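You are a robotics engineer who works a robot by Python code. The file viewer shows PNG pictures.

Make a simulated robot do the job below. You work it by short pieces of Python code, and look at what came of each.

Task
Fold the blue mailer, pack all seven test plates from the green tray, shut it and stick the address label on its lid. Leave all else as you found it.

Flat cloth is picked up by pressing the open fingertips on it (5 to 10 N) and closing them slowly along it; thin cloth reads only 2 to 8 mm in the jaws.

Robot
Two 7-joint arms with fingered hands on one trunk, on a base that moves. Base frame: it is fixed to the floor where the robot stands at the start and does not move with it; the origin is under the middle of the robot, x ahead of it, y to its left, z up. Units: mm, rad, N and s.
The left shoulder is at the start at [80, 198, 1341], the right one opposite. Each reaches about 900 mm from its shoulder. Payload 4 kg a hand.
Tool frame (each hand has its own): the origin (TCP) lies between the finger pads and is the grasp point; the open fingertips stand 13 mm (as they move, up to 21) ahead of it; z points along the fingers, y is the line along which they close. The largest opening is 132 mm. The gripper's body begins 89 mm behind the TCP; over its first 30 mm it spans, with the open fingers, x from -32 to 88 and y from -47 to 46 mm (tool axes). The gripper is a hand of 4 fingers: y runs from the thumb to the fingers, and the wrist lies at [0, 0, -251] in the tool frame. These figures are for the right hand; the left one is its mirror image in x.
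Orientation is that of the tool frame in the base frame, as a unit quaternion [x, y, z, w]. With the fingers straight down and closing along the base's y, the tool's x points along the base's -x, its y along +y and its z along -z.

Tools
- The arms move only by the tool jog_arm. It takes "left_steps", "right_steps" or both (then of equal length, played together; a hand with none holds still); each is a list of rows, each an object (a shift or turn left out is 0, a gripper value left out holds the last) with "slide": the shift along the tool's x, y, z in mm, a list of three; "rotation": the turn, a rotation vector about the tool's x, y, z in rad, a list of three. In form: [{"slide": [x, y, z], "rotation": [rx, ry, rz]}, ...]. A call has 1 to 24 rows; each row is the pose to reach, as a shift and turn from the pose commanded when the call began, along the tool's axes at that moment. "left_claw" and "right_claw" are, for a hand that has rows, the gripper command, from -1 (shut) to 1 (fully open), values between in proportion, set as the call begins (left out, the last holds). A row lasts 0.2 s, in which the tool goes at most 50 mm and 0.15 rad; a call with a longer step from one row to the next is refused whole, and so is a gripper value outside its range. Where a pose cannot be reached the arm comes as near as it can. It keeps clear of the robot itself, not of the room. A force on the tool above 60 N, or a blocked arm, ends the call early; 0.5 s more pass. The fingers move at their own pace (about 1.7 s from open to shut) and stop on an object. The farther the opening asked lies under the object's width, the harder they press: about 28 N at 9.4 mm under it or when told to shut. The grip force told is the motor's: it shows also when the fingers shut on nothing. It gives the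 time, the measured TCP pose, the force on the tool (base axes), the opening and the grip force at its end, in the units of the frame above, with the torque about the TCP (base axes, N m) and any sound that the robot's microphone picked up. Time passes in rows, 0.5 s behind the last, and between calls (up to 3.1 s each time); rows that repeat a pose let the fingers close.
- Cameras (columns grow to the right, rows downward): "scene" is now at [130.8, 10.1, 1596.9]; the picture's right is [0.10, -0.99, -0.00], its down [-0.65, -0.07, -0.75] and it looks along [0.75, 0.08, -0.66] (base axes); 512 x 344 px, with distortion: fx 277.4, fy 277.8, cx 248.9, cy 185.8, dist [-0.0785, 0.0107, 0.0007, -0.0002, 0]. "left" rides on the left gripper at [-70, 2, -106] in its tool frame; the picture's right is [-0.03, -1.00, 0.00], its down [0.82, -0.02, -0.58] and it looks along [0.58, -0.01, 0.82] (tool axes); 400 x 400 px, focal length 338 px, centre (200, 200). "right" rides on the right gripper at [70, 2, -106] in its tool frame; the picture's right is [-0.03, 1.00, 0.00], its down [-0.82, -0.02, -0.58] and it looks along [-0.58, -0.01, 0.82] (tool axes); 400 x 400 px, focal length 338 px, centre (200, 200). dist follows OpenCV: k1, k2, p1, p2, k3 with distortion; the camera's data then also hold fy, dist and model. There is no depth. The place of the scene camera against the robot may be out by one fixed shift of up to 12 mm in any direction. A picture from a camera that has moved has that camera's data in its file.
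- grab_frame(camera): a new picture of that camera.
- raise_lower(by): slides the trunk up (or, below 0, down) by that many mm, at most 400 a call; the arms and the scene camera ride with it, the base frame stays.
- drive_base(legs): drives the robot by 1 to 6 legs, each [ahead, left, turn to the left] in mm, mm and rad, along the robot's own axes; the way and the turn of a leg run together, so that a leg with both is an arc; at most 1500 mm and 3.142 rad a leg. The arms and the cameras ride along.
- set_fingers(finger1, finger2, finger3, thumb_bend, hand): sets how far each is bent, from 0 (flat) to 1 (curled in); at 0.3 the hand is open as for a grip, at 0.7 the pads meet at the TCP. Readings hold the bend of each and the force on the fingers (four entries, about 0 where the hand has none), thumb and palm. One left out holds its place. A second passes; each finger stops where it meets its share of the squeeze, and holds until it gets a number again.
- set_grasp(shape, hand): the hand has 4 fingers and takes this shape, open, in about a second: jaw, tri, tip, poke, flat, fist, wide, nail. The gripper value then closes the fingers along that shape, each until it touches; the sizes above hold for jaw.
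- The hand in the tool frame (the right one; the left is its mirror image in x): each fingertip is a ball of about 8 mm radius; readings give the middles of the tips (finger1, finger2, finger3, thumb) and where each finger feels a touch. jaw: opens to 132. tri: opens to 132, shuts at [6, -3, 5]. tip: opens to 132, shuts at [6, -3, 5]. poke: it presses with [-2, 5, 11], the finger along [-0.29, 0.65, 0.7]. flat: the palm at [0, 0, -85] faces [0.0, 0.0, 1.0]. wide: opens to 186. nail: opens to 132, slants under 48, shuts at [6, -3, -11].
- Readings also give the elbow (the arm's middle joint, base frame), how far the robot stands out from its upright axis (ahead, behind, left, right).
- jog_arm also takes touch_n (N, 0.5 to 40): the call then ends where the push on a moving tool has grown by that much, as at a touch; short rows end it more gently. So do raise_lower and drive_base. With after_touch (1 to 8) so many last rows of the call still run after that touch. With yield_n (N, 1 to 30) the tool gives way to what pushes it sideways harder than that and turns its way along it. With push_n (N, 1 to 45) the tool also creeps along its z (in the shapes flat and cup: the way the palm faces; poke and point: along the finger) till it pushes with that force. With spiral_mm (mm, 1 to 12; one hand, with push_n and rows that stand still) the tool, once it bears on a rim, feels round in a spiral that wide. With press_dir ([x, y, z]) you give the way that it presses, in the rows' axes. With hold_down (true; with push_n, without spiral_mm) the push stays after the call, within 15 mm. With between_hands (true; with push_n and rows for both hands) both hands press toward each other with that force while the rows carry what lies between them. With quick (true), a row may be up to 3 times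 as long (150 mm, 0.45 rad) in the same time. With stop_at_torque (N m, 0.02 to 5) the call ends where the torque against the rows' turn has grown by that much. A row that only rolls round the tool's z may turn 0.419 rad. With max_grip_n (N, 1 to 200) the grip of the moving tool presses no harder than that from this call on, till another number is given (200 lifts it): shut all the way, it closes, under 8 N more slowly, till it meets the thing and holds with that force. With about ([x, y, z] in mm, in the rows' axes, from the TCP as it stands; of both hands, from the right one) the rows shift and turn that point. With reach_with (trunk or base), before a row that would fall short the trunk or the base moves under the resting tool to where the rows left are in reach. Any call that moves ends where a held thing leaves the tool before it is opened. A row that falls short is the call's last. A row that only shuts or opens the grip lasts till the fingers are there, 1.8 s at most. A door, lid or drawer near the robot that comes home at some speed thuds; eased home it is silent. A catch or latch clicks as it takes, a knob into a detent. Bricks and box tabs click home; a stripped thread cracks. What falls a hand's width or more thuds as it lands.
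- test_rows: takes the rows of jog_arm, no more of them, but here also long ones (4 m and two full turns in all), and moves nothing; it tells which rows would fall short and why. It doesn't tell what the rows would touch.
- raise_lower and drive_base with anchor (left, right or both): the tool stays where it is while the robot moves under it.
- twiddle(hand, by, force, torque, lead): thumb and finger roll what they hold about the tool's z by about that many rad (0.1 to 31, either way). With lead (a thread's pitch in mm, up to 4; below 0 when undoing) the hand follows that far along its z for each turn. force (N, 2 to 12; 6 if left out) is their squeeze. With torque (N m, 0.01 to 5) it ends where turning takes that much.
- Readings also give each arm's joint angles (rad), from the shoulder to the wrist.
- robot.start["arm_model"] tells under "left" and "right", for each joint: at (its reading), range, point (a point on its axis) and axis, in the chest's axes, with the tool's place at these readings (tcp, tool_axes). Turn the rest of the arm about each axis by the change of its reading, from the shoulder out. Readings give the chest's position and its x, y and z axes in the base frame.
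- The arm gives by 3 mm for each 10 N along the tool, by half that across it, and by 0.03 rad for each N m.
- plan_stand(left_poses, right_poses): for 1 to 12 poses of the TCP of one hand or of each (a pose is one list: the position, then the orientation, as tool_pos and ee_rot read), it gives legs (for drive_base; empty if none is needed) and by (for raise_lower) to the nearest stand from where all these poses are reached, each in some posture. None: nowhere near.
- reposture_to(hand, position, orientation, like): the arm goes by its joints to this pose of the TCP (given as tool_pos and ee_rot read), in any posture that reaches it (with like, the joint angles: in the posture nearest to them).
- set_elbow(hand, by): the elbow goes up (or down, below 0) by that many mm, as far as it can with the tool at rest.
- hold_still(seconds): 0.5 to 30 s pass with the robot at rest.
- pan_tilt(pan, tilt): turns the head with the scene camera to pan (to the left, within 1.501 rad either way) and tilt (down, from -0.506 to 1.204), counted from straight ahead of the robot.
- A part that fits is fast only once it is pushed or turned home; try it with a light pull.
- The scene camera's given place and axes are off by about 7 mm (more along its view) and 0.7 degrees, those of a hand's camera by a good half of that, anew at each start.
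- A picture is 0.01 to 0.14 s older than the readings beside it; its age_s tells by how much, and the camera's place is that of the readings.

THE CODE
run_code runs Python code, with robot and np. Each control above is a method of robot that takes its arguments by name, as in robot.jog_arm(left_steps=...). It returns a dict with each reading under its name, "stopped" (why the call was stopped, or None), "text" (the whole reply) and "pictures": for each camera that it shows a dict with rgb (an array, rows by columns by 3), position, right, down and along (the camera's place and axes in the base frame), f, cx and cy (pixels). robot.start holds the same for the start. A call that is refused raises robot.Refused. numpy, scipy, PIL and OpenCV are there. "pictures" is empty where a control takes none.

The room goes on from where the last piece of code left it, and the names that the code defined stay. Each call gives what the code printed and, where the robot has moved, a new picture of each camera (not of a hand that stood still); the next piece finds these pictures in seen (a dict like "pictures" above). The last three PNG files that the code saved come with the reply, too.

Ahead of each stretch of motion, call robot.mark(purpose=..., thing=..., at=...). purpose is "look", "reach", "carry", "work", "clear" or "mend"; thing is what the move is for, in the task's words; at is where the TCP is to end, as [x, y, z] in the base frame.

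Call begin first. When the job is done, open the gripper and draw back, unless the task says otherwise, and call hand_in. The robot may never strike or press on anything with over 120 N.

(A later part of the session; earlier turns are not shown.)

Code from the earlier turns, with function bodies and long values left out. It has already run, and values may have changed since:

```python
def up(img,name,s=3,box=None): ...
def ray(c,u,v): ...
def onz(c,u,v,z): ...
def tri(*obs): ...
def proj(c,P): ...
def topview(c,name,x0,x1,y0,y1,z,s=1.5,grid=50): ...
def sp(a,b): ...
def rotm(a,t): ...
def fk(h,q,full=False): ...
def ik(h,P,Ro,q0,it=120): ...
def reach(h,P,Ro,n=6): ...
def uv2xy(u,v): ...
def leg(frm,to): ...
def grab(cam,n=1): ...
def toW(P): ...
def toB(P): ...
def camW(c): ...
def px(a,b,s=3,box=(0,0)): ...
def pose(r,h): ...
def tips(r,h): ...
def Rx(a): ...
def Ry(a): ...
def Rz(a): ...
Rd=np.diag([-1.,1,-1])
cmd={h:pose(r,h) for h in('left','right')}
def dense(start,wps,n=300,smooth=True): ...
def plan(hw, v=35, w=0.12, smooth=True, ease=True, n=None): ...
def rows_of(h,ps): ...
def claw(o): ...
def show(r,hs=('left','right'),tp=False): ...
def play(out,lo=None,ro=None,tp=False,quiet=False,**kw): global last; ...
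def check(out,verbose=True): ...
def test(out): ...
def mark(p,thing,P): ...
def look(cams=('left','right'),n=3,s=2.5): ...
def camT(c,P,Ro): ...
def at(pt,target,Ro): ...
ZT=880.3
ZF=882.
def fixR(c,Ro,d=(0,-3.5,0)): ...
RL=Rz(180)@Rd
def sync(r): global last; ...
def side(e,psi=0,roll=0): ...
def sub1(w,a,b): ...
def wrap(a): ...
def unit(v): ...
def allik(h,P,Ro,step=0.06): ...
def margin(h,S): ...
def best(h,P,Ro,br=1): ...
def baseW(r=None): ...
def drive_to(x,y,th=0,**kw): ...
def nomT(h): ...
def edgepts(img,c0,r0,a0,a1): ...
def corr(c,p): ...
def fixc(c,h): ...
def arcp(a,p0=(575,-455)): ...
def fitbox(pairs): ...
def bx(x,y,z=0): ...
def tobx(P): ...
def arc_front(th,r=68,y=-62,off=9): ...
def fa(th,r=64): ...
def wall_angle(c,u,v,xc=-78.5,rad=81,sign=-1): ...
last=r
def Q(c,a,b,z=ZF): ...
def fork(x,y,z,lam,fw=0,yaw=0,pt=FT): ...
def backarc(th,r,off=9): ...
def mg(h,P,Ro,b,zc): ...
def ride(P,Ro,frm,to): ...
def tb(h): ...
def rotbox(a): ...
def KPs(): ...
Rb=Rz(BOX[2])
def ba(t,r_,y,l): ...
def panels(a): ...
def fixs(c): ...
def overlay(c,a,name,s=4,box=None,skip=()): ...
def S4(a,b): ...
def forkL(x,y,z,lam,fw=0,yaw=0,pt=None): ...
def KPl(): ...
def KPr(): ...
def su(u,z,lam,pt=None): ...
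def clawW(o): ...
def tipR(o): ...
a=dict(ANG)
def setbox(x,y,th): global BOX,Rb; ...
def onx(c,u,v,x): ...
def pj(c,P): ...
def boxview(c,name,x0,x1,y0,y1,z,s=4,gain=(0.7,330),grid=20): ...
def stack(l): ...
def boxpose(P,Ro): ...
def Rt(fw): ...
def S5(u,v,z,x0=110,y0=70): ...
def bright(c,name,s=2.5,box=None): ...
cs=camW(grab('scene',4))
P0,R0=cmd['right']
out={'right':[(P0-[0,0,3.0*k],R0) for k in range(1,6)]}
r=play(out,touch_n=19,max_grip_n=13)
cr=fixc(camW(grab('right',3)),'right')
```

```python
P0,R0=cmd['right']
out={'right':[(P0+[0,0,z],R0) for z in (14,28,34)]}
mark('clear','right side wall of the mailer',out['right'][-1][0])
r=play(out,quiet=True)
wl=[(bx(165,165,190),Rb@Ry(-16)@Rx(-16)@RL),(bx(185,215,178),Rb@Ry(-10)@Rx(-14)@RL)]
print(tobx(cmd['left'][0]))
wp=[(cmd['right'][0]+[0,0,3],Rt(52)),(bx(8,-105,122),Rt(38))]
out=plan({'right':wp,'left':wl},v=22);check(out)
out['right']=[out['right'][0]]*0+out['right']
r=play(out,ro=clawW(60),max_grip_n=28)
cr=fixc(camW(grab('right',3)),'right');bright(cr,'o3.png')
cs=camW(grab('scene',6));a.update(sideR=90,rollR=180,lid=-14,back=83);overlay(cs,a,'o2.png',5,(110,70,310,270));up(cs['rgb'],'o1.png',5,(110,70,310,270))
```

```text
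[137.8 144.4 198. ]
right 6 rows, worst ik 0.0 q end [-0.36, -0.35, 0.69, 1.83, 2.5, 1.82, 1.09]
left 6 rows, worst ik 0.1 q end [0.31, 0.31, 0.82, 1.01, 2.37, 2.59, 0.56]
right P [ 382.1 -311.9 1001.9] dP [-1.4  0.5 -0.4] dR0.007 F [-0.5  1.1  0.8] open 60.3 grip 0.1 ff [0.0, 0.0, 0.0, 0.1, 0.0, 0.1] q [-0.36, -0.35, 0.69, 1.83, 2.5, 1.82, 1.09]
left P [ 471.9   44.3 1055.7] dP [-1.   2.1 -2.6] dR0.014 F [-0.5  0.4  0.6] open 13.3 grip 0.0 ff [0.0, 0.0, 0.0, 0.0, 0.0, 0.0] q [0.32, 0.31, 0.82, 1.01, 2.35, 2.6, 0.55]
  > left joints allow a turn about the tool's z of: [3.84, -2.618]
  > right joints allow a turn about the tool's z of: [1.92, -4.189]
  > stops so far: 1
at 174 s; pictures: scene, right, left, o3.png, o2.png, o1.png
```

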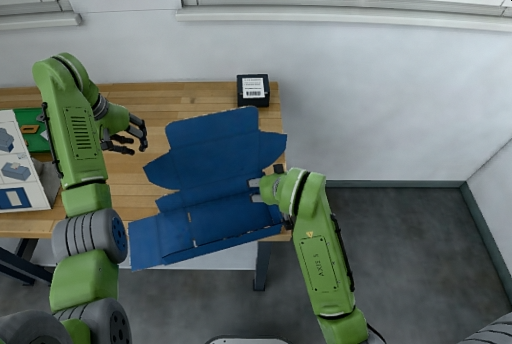

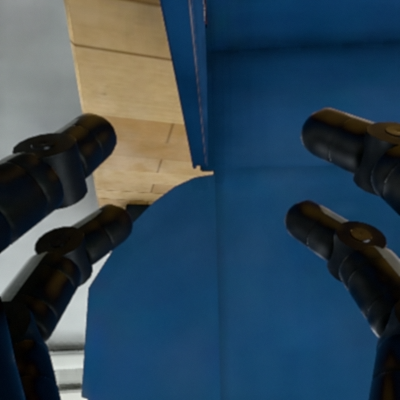

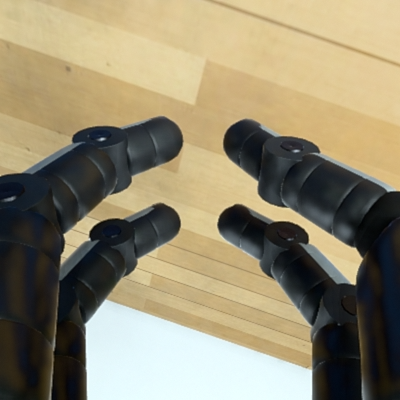

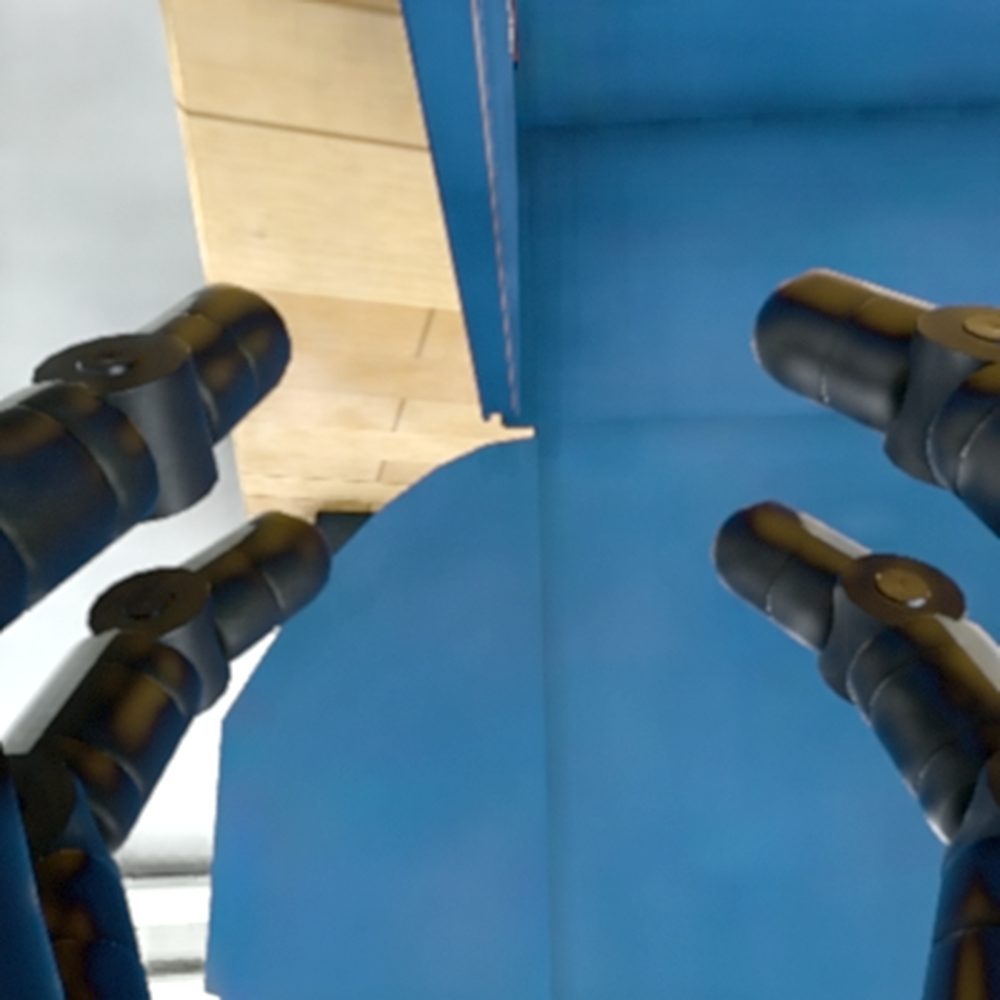

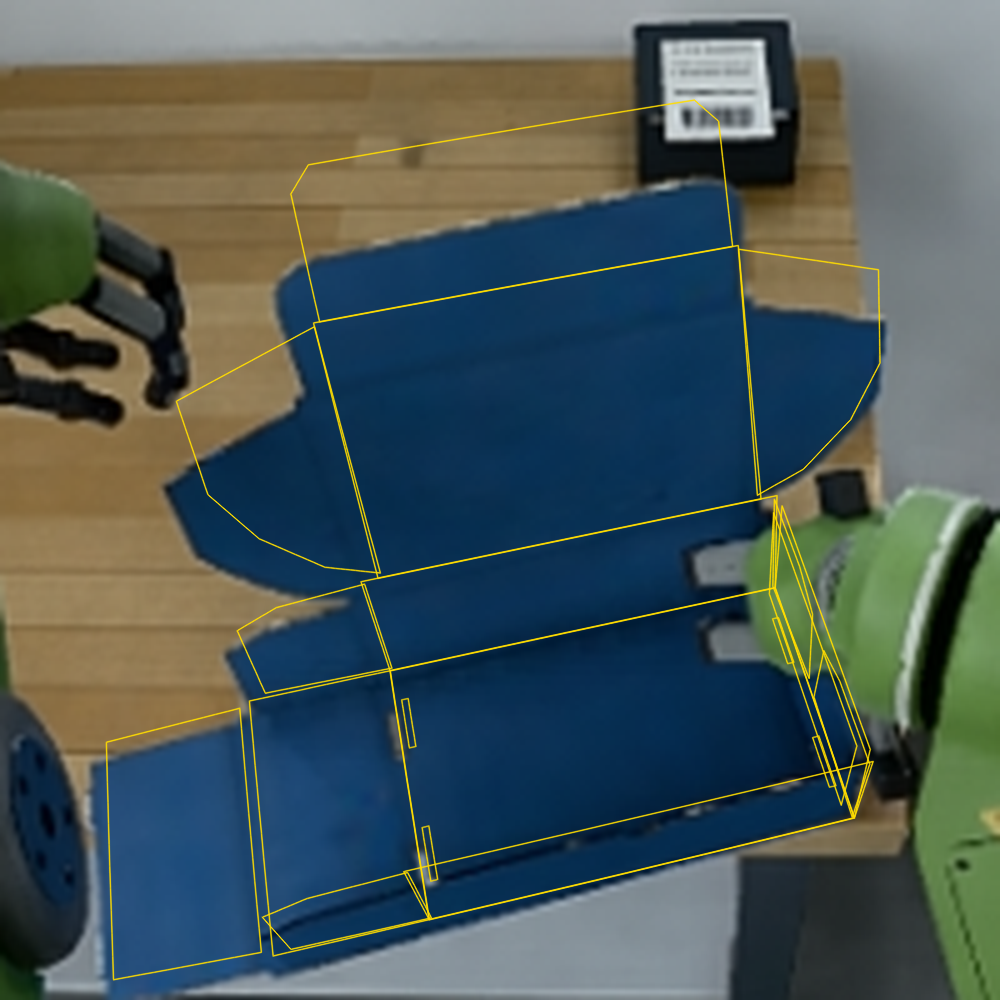

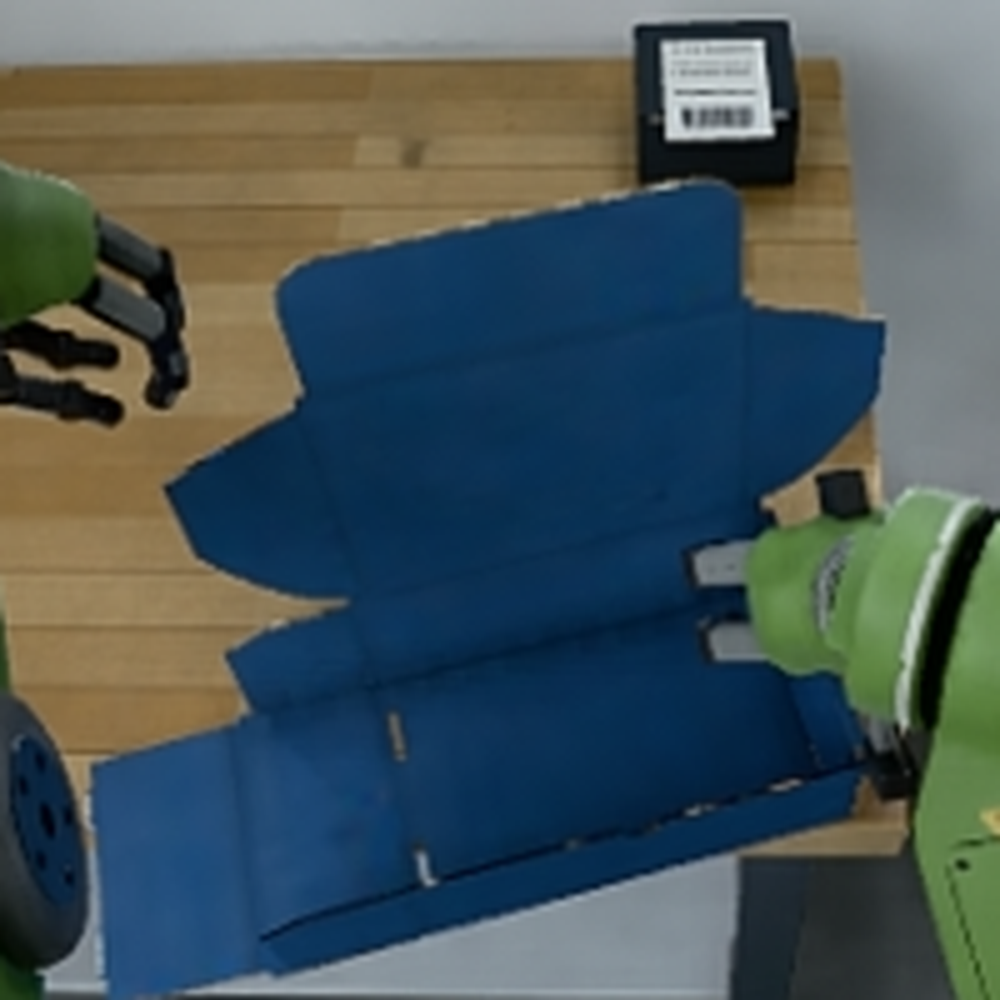

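```python
pairs=[((57.8,113.5),S5(393,712,ZF)),((25.5,113.5),S5(402,760,ZF)),((-25.5,113.5),S5(419,848,ZF)),((-80.5,194),S5(275,977,ZT+3)),((79.5,201),S5(240,718,ZF)),((72.5,287),S5(92,765,ZF)),((-80.5,-119.5),S5(851,815,ZT))]
b=fitbox(pairs);setbox(*b)
print('apex',[tobx(Q(cr,*p,ZT+85)).round(1).tolist() for p in [(402,5),(483,412),(475,5),(515,410)]],'backcrease',[tobx(Q(cr,*p,ZT+2.5)).round(1).tolist() for p in [(540,129),(990,106)]])
a.update(lid=3,back=86,front=87);overlay(cs,a,'o2.png',5,(110,70,310,270))
def leftpaths():
    be=[forkL(x,y,48,10) for x,y in [(100,210),(100,170),(62,165),(35,148),(12,130),(-3,116),(0,88)]]
    fe=[forkL(x,y,48,10) for x,y in [(-8,150),(-55,208),(-136,208),(-136,170),(-98,165),(-71,148),(-50,130),(-42,114),(-45,92)]]
    sw=[forkL(-50,119.5+u,z,l) for u,z,l in [(190,-15,24),(140,-13,24),(123,52,23),(83,104,21),(31,130,17),(-18,132,13)]]
    ro_=[(bx(10,112,90),Rb@Ry(-52)@RL)]
    return be,fe,sw,ro_
be,fe,sw,ro_=leftpaths()
for b_ in [(-134,-264,0),(-134,-264,16),(-170,-264,16),(-200,-264,0)]:
    print(b_,[round(mg('left',P,Ro,b_,1364),2) for P,Ro in be[::2]+fe[1:4]+fe[-1:]+sw+ro_],round(mg('right',bx(0,-35,14),Rb@Rd,b_,1364),2))
```

```text
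box [ 343.7 -207.6] 16.99 deg res [1.2 0.9 4.4 5.7 1.1 0.9 3.6]
apex [[-36.2, -121.2, 85.0], [72.5, -120.1, 85.0], [-35.7, -113.4, 85.0], [72.0, -112.8, 85.0]] backcrease [[77.8, -104.7, 2.5], [77.3, 10.8, 2.5]]
(-134, -264, 0) [np.float64(0.44), np.float64(0.42), np.float64(0.41), np.float64(0.44), np.float64(0.38), np.float64(0.35), np.float64(0.4), np.float64(0.45), np.float64(0.29), np.float64(0.28), np.float64(0.3), np.float64(0.26), np.float64(0.16), np.float64(0.17), np.float64(0.49)] 0.55
(-134, -264, 16) [np.float64(0.43), np.float64(0.42), np.float64(0.41), np.float64(0.44), np.float64(0.42), np.float64(0.41), np.float64(0.44), np.float64(0.45), np.float64(0.24), np.float64(0.26), np.float64(0.25), np.float64(0.32), np.float64(0.26), np.float64(0.34), np.float64(0.6)] 0.55
(-170, -264, 16) [np.float64(0.27), np.float64(0.33), np.float64(0.41), np.float64(0.4), np.float64(0.42), np.float64(0.4), np.float64(0.43), np.float64(0.44), np.float64(0.22), np.float64(0.16), np.float64(0.25), np.float64(0.32), np.float64(0.35), np.float64(0.37), np.float64(0.66)] 0.55
(-200, -264, 0) [np.float64(0.35), np.float64(0.42), np.float64(0.41), np.float64(0.43), np.float64(0.42), np.float64(0.39), np.float64(0.42), np.float64(0.44), np.float64(0.26), np.float64(0.28), np.float64(0.27), np.float64(0.29), np.float64(0.28), np.float64(0.33), np.float64(0.61)] 0.48
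at 174 s; pictures: o2.png
```

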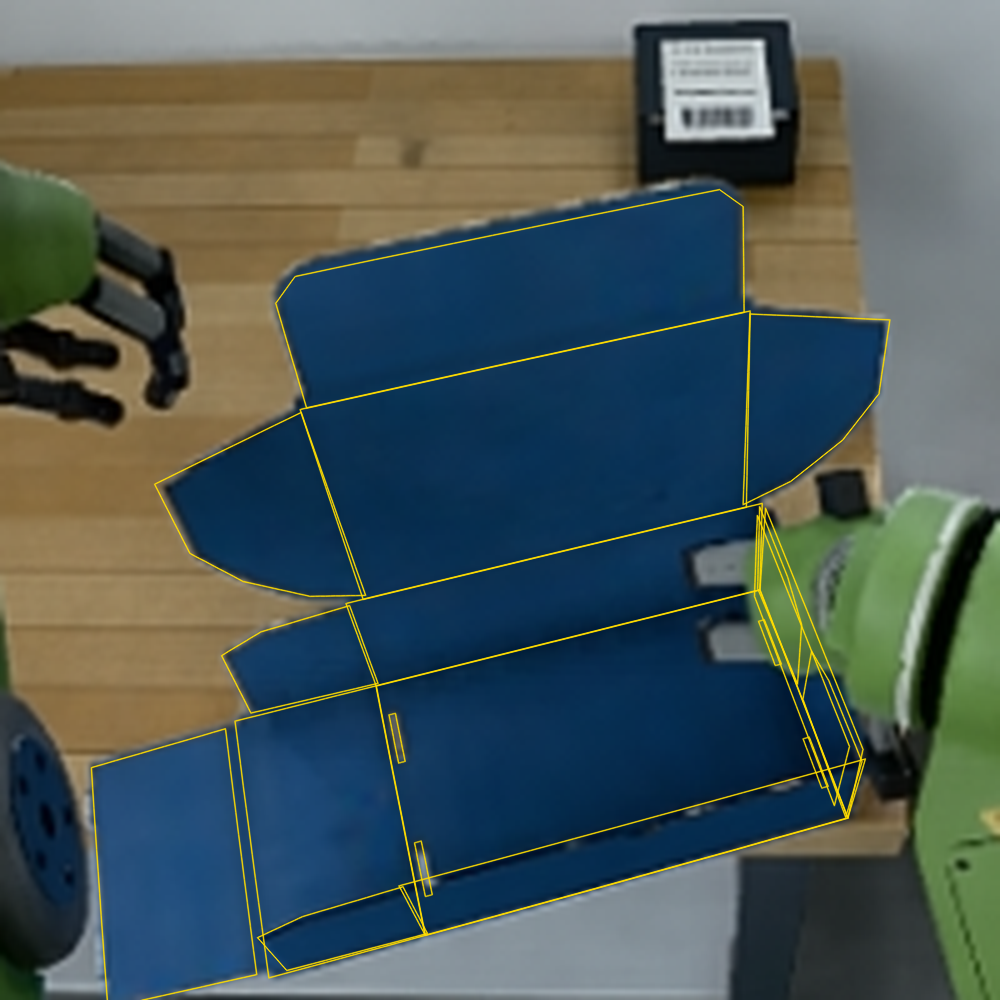

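```python
def leftpaths():
    be=[forkL(x,y,52,10) for x,y in [(102,212),(101,170),(62,165),(35,148),(12,130),(-3,116),(0,88)]]
    fe=[forkL(x,y,52,10) for x,y in [(-8,150),(-55,208),(-136,209),(-136,170),(-98,165),(-71,148),(-50,130),(-42,114),(-45,92)]]
    return be,fe
be,fe=leftpaths()
mark('reach','left back ear of the mailer',be[0][0])
r=robot.set_grasp(shape='wide',hand='left');last=r
wl=[forkL(160,190,160,14),forkL(125,215,100,12),be[0]]
wr=[(bx(5,-70,120),Rt(22)),(bx(2,-36,75),Rt(6)),(bx(0,-35,19),Rt(0))]
out=plan({'right':wr,'left':wl},v=32);check(out);test(out)
r=play(out)
mark('work','floor of the mailer',bx(0,-35,14))
r=play({'right':[cmd['right']]*3},push_n=26,hold_down=True)
print(tb('left'),tb('right'))
cl=fixc(camW(grab('left',3)),'left');overlay(cl,a,'o1.png',2.5)
cs=camW(grab('scene',3));overlay(cs,a,'o2.png',5,(110,70,310,270))
```

```text
right 9 rows, worst ik 0.0 q end [-0.49, 0.09, 0.67, 1.09, 2.27, 2.35, 0.9]
left 9 rows, worst ik 0.0 q end [0.08, 0.16, 0.64, 1.15, 2.37, 2.45, 0.89]
every row is in reach
left fingertips at the last pose, as now bent (base frame): [[634.0, 215.0, 964.0], [654.0, 184.0, 964.0], [825.0, 286.0, 930.0], [805.0, 317.0, 929.0]]
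right fingertips at the last pose, as now bent (base frame): [[565.0, 314.0, 893.0], [583.0, 283.0, 892.0], [518.0, 244.0, 893.0], [499.0, 275.0, 893.0]]
STOPPED: stopped in row 9 (left hand): the force on the tool passed its limit at 63 N (the readings are from after the stop); the commanded pose is now the measured one
right P [ 362.9 -235.6  922.7] dP [0. 0. 0.] dR0.000 F [1.5 0.3 5.4] open 59.2 grip 0.0 ff [6.1, 0.0, 0.1, 0.0, 0.1, 0.1] q [-0.49, 0.1, 0.72, 1.09, 2.22, 2.43, 0.84]
left P [435.9 -60.2 977.2] dP [0. 0. 0.] dR0.000 F [-3.2  3.4 24. ] open 184.9 grip 0.1 ff [0.0, 0.1, 0.1, 0.0, 0.0, 0.1] q [0.1, 0.21, 0.74, 1.06, 2.25, 2.66, 0.74]
  > right_touch: [[23.2, 37.7, 13.5], -, -, -]
  > left joints allow a turn about the tool's z of: [4.014, -2.269]
  > right joints allow a turn about the tool's z of: [2.269, -4.014]
  > stops so far: 2, the hardest at 63 N
  > stopped in row 9 (left hand): the force on the tool passed its limit at 63 N (the readings are from after the stop); the commanded pose is now the measured one
right P [ 355.6 -238.1  909.9] dP [0. 0. 0.] dR0.000 F [-2.2 -0.1  6.8] open 59.2 grip 0.0 ff [5.7, 0.0, 0.0, 0.0, 0.8, 0.0] q [-0.49, 0.1, 0.67, 1.1, 2.26, 2.37, 0.88]
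  > right_touch: [[23.1, 38.5, 14.5], -, -, [22.8, -42.2, 13.9]]
  > right joints allow a turn about the tool's z of: [2.094, -4.189]
  > stops so far: 2, the hardest at 63 N
[[108.8, 17.3, 130.1], [145.0, 15.1, 132.0], [142.4, 215.6, 91.9], [106.2, 215.4, 95.6]] [[-15.8, 5.2, 24.3], [20.7, 5.2, 24.1], [20.8, -71.2, 24.7], [-15.4, -70.7, 24.1]]
at 178 s; hardest force stop 63 N; pictures: scene, right, left, o1.png, o2.png
```

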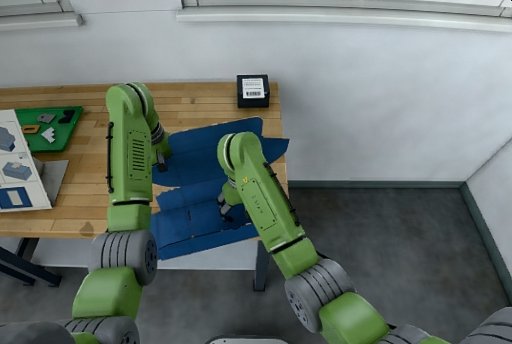

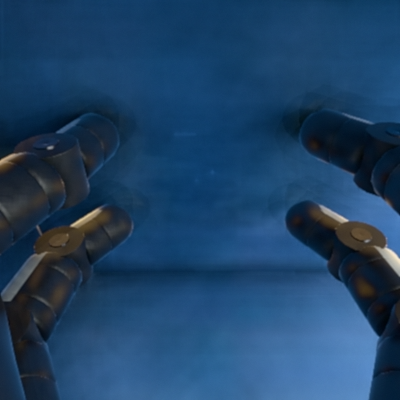

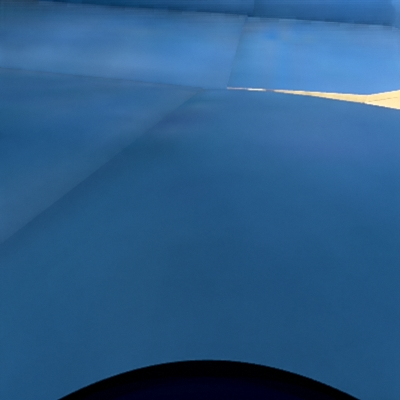

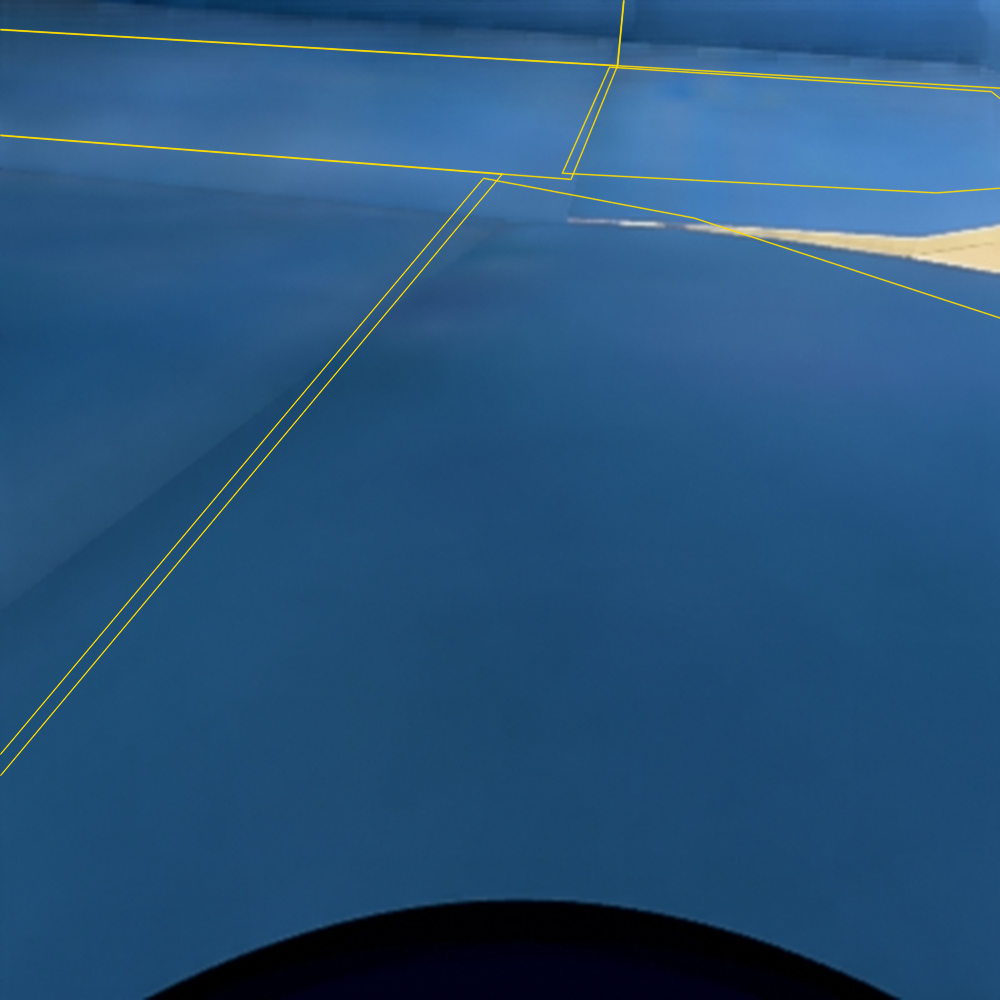

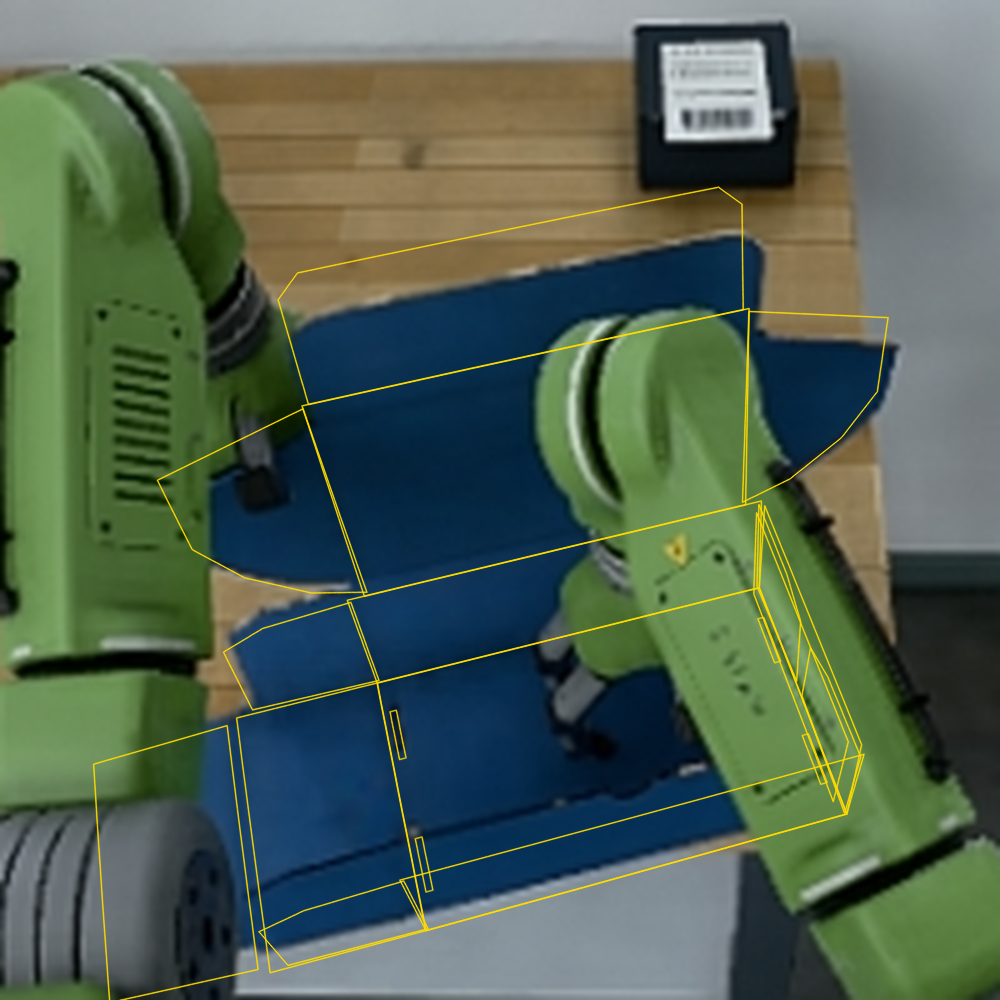

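```python
FTL=[-18.2,100.7,-11.5]
sync(last)
P0,R0=cmd['left'];print(tobx(P0))
wl=[(P0+[0,0,35],R0),(P0+Rb@[14,0,68],R0)]
out=plan({'left':wl},v=16)
mark('mend','left dust flap of the mailer',wl[-1][0])
r=play(out)
print(tb('left'),tb('right'),r['right_force'])
cl=fixc(camW(grab('left',3)),'left');overlay(cl,a,'o1.png',2.5)
cs=camW(grab('scene',3));overlay(cs,a,'o2.png',5,(110,70,310,270))
be,fe=leftpaths()
for P,Ro in be[:2]: print([tobx(P+Ro@np.array(t)).round().tolist() for t in last['left_fingertips']])
```

```text
[125.2 113.7 100. ]
left P [ 444.   -58.7 1037.9] dP [  0.5  -0.6 -10.4] dR0.016 F [-0.1 -0.3 -0.3] open 184.8 grip 0.0 ff [0.0, 0.0, 0.0, 0.0, 0.0, 0.1] q [0.1, 0.22, 0.95, 0.91, 2.09, 2.82, 0.61]
  > right_touch: [[22.5, 40.1, 14.5], [-14.3, 39.0, 15.5], [-13.8, -39.2, 14.4], [23.4, -41.7, 12.8]]
  > left joints allow a turn about the tool's z of: [4.014, -2.443]
  > stops so far: 2, the hardest at 63 N
[[123.0, 16.4, 186.9], [159.2, 14.3, 189.3], [156.4, 215.0, 150.4], [120.1, 214.6, 153.5]] [[-8.5, 6.8, 12.0], [26.1, 5.2, 12.2], [26.7, -71.1, 11.9], [-9.5, -70.6, 11.2]] [0.5, 0.4, 11.6]
[[103.0, 212.0, 51.0], [139.0, 210.0, 54.0], [138.0, 411.0, 17.0], [102.0, 411.0, 20.0]]
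[[102.0, 170.0, 51.0], [138.0, 168.0, 54.0], [137.0, 369.0, 17.0], [101.0, 369.0, 20.0]]
at 180 s; pictures: scene, right, left, o1.png, o2.png
```

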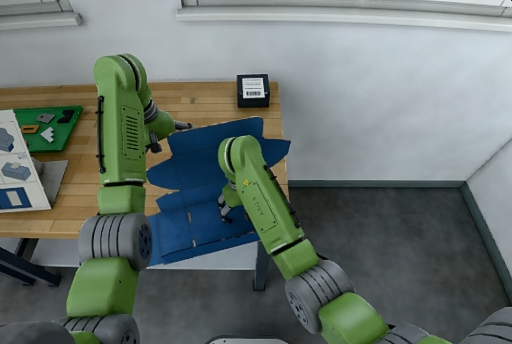

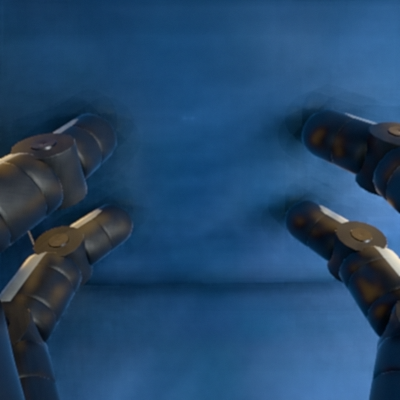

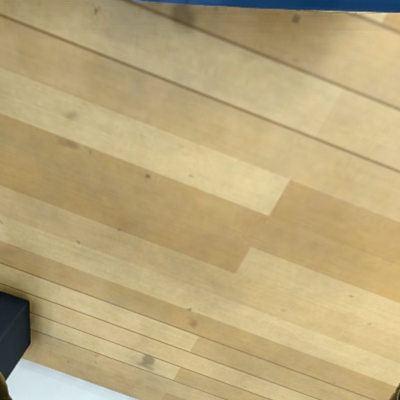

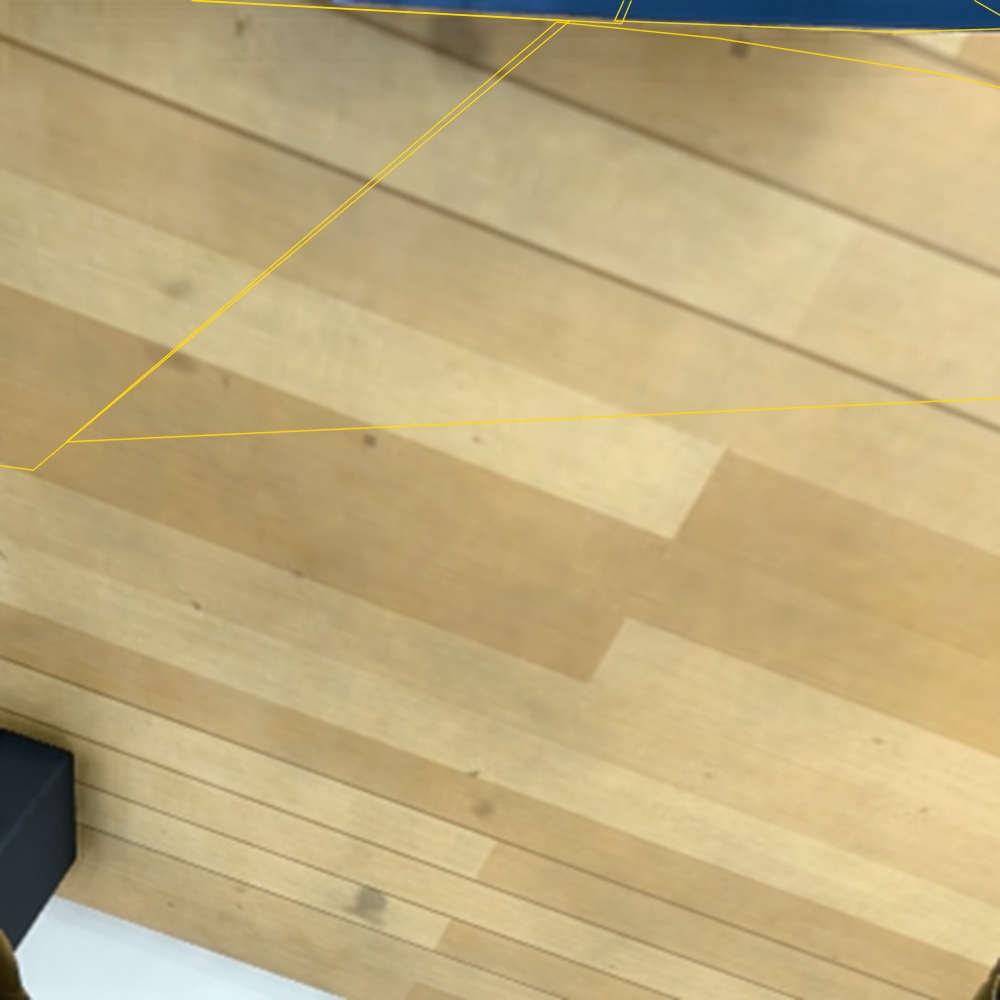

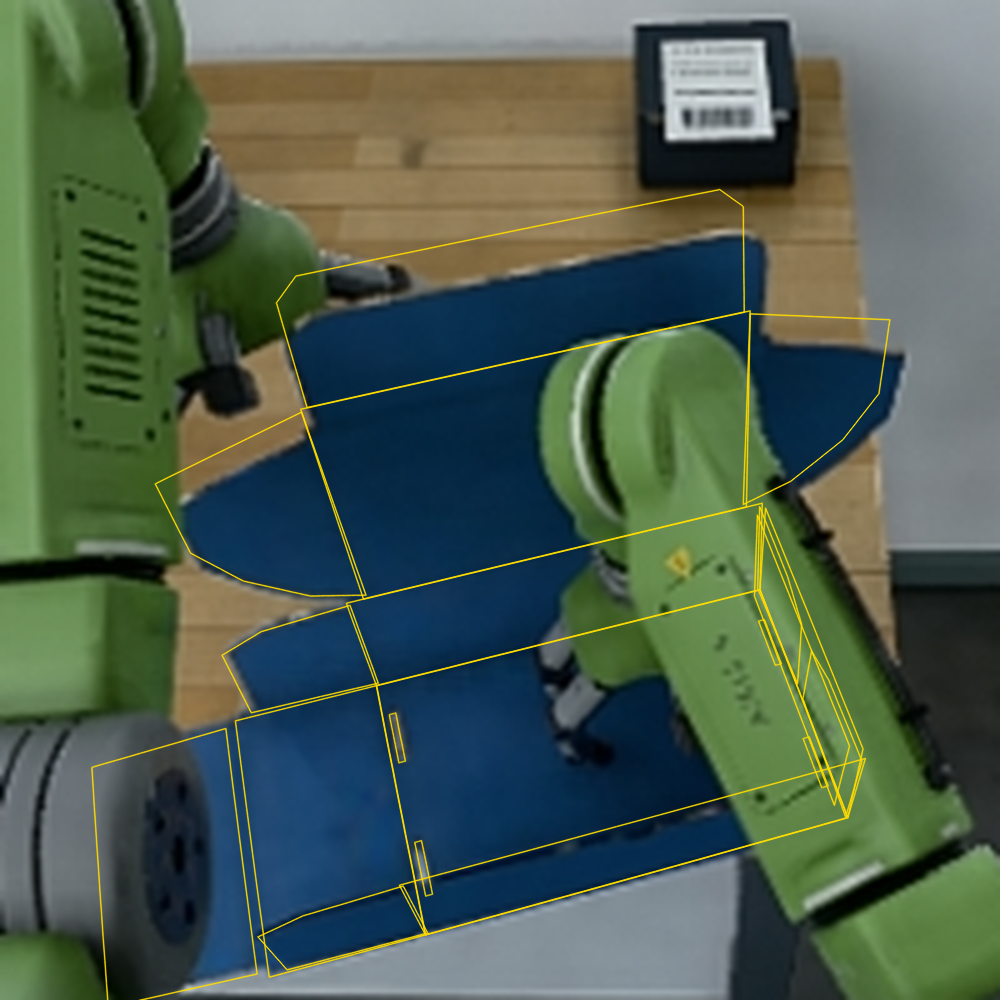

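```python
cmd['left']=(pose(last,'left')[0],cmd['left'][1])
wl=[forkL(148,70,192,11),forkL(150,190,165,11),forkL(125,220,100,10),be[0]]
out=plan({'left':wl},v=36);check(out);t=test(out)
for P,Ro in out['left']: print([tobx(P+Ro@np.array(t)).round().tolist() for t in last['left_fingertips']][::3],end=' ')
mark('reach','left back ear of the mailer',be[0][0])
r=play(out,quiet=True)
if not r['stopped']:
    mark('work','floor of the mailer',bx(8,-33,16))
    cmd['right']=pose(r,'right')
    r=play({'right':[cmd['right']]*3},push_n=27,hold_down=True)
print(tb('left'),tb('right'))
cl=fixc(camW(grab('left',3)),'left');a.update(lid=11,dustL=-25);overlay(cl,a,'o1.png',2.5)
cs=camW(grab('scene',3));overlay(cs,a,'o2.png',5,(110,70,310,270))
```

```text
left 10 rows, worst ik 0.0 q end [0.51, 0.13, 0.65, 1.06, 2.41, 2.4, 0.5]
every row is in reach
left fingertips at the last pose, as now bent (base frame): [[807.0, 315.0, 931.0], [824.0, 283.0, 934.0], [998.0, 385.0, 899.0], [979.0, 415.0, 900.0]]
[[132.0, 32.0, 190.0], [130.0, 230.0, 155.0]] [[146.0, 63.0, 191.0], [145.0, 261.0, 157.0]] [[154.0, 97.0, 189.0], [154.0, 295.0, 155.0]] [[157.0, 136.0, 183.0], [156.0, 334.0, 149.0]] [[155.0, 171.0, 173.0], [154.0, 369.0, 139.0]] [[149.0, 194.0, 161.0], [148.0, 392.0, 126.0]] [[138.0, 211.0, 132.0], [137.0, 409.0, 99.0]] [[125.0, 221.0, 97.0], [124.0, 419.0, 66.0]] [[110.0, 218.0, 67.0], [110.0, 416.0, 36.0]] [[103.0, 212.0, 51.0], [102.0, 411.0, 20.0]] right P [ 361.1 -235.1  897.1] dP [0. 0. 0.] dR0.000 F [-3.9 -0.2 28.4] open 60.1 grip 0.1 ff [15.4, 0.3, 4.3, 0.1, 8.1, 0.0] q [-0.49, 0.13, 0.62, 1.1, 2.3, 2.31, 0.93]
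  > right_touch: [[23.0, 37.6, 14.1], -, [-13.7, -38.9, 13.7], [22.7, -42.1, 14.5]]
  > right joints allow a turn about the tool's z of: [2.094, -4.189]
  > stops so far: 2, the hardest at 63 N
[[102.7, 212.8, 52.9], [138.8, 210.5, 56.4], [138.2, 411.8, 20.5], [101.9, 411.6, 22.5]] [[-9.4, 5.9, 11.4], [26.5, 6.8, 12.5], [26.9, -70.0, 12.0], [-9.4, -69.6, 11.0]]
at 184 s; pictures: scene, left, o1.png, o2.png
```

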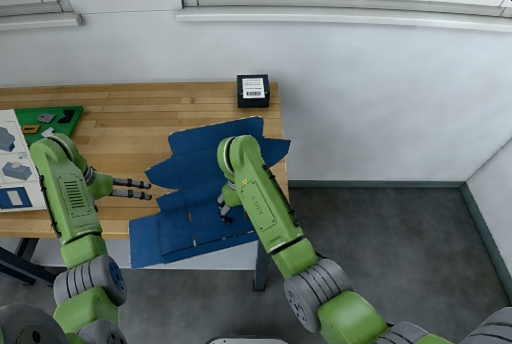

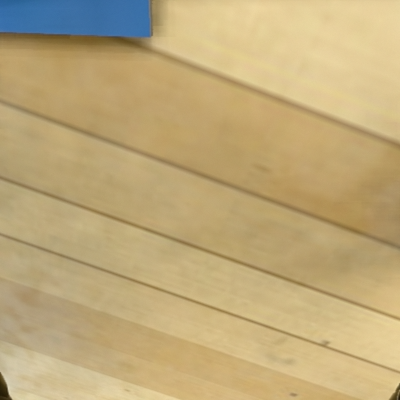

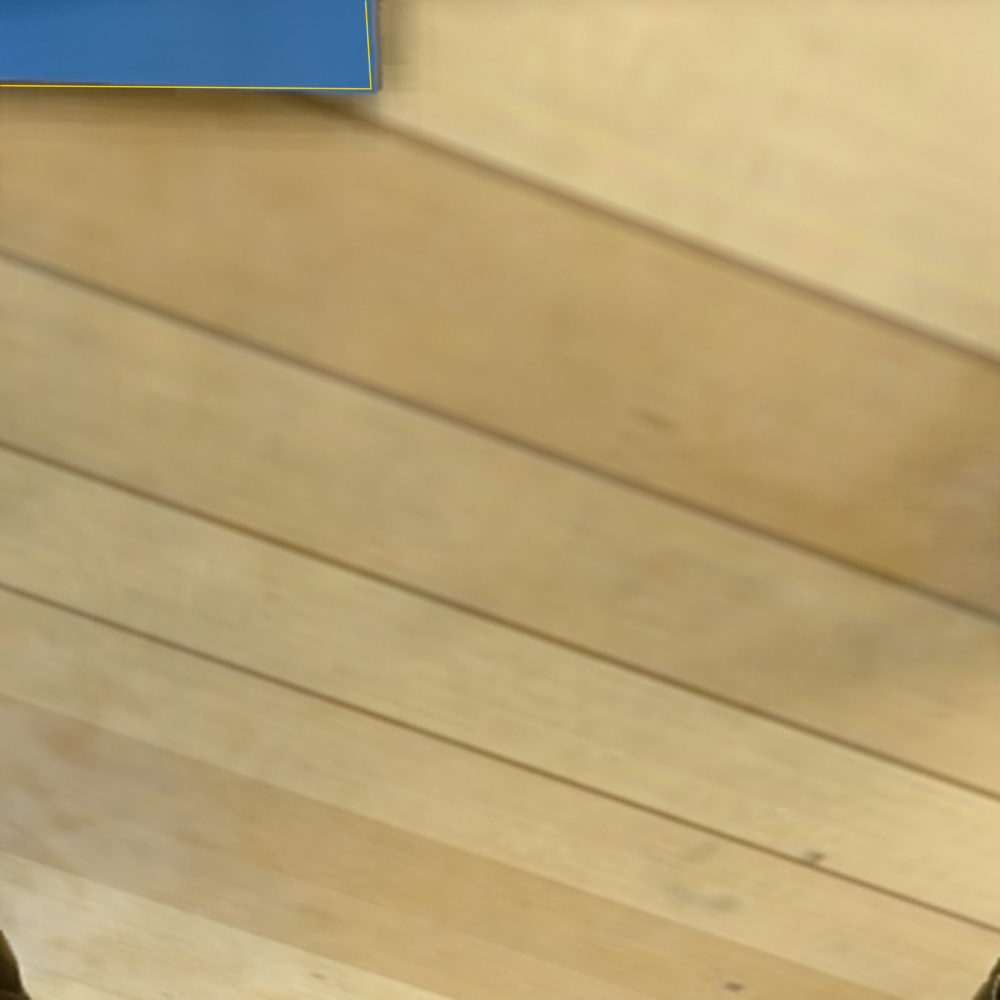

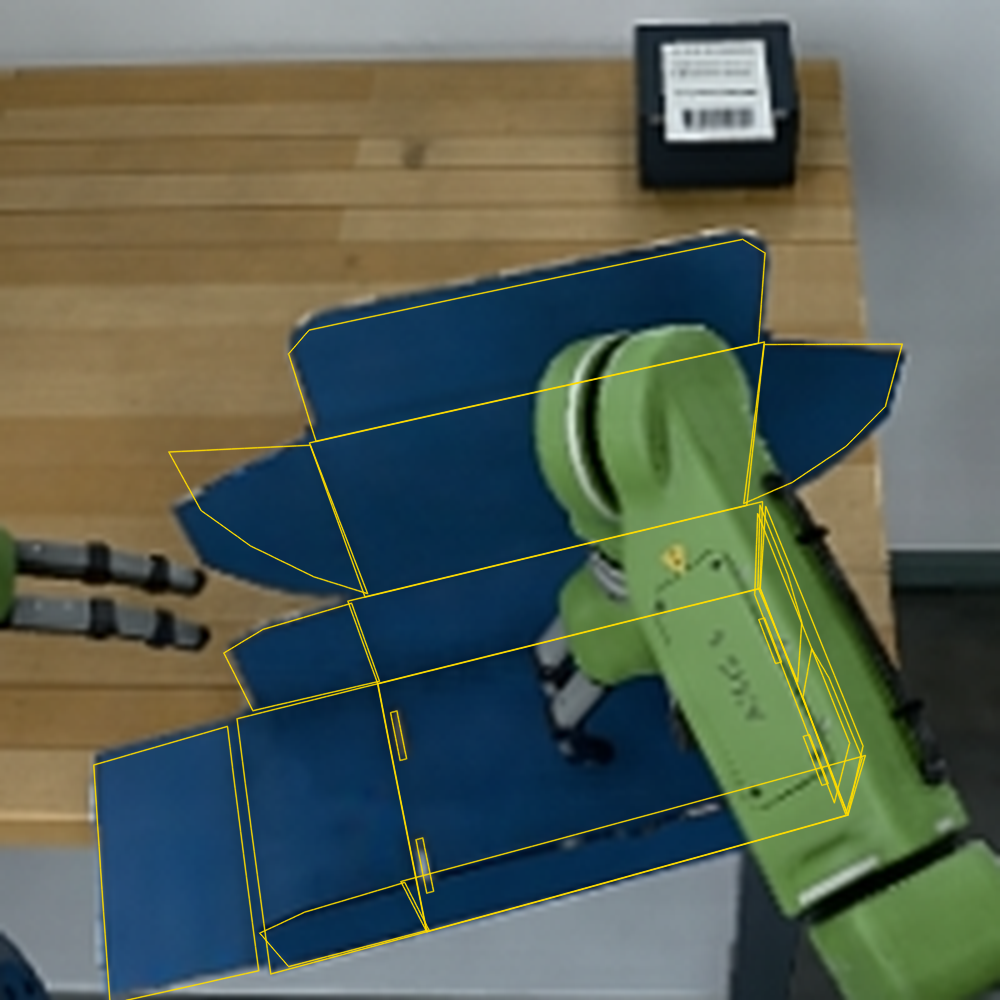

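```python
a.update(dustL=-8)
wl=be[1:]+[fe[0]]
out=plan({'left':wl},v=20);check(out);t=test(out)
mark('work','left back ear of the mailer',be[-1][0])
r=play(out)
print(tb('left'),r['right_force'])
a.update(backearL=85)
cs=camW(grab('scene',3));overlay(cs,a,'o2.png',5,(110,90,310,290))
cl=fixc(camW(grab('left',3)),'left');overlay(cl,a,'o1.png',2.5)
```

```text
left 14 rows, worst ik 0.0 q end [0.4, -0.32, 0.82, 1.45, 2.3, 2.56, 0.5]
every row is in reach
left fingertips at the last pose, as now bent (base frame): [[698.0, 378.0, 929.0], [715.0, 346.0, 932.0], [888.0, 448.0, 897.0], [869.0, 478.0, 898.0]]
left P [280.9  32.1 902. ] dP [-0.3  0.3 -1.5] dR0.013 F [-0.3 -0.2  0.4] open 184.3 grip 0.0 ff [0.0, 0.0, 0.1, 0.1, 0.1, 0.1] q [0.4, -0.34, 0.8, 1.49, 2.31, 2.54, 0.51]
  > right_touch: [[22.7, 38.1, 13.8], -, [-13.2, -37.9, 14.8], [23.6, -42.5, 13.2]]
  > left joints allow a turn about the tool's z of: [3.665, -2.618]
  > stops so far: 2, the hardest at 63 N
[[-7.9, 150.7, 49.4], [28.0, 151.1, 50.1], [27.7, 349.5, 16.2], [-8.6, 349.3, 18.3]] [-1.5, 2.1, 27.2]
at 187 s; pictures: scene, left, o2.png, o1.png
```

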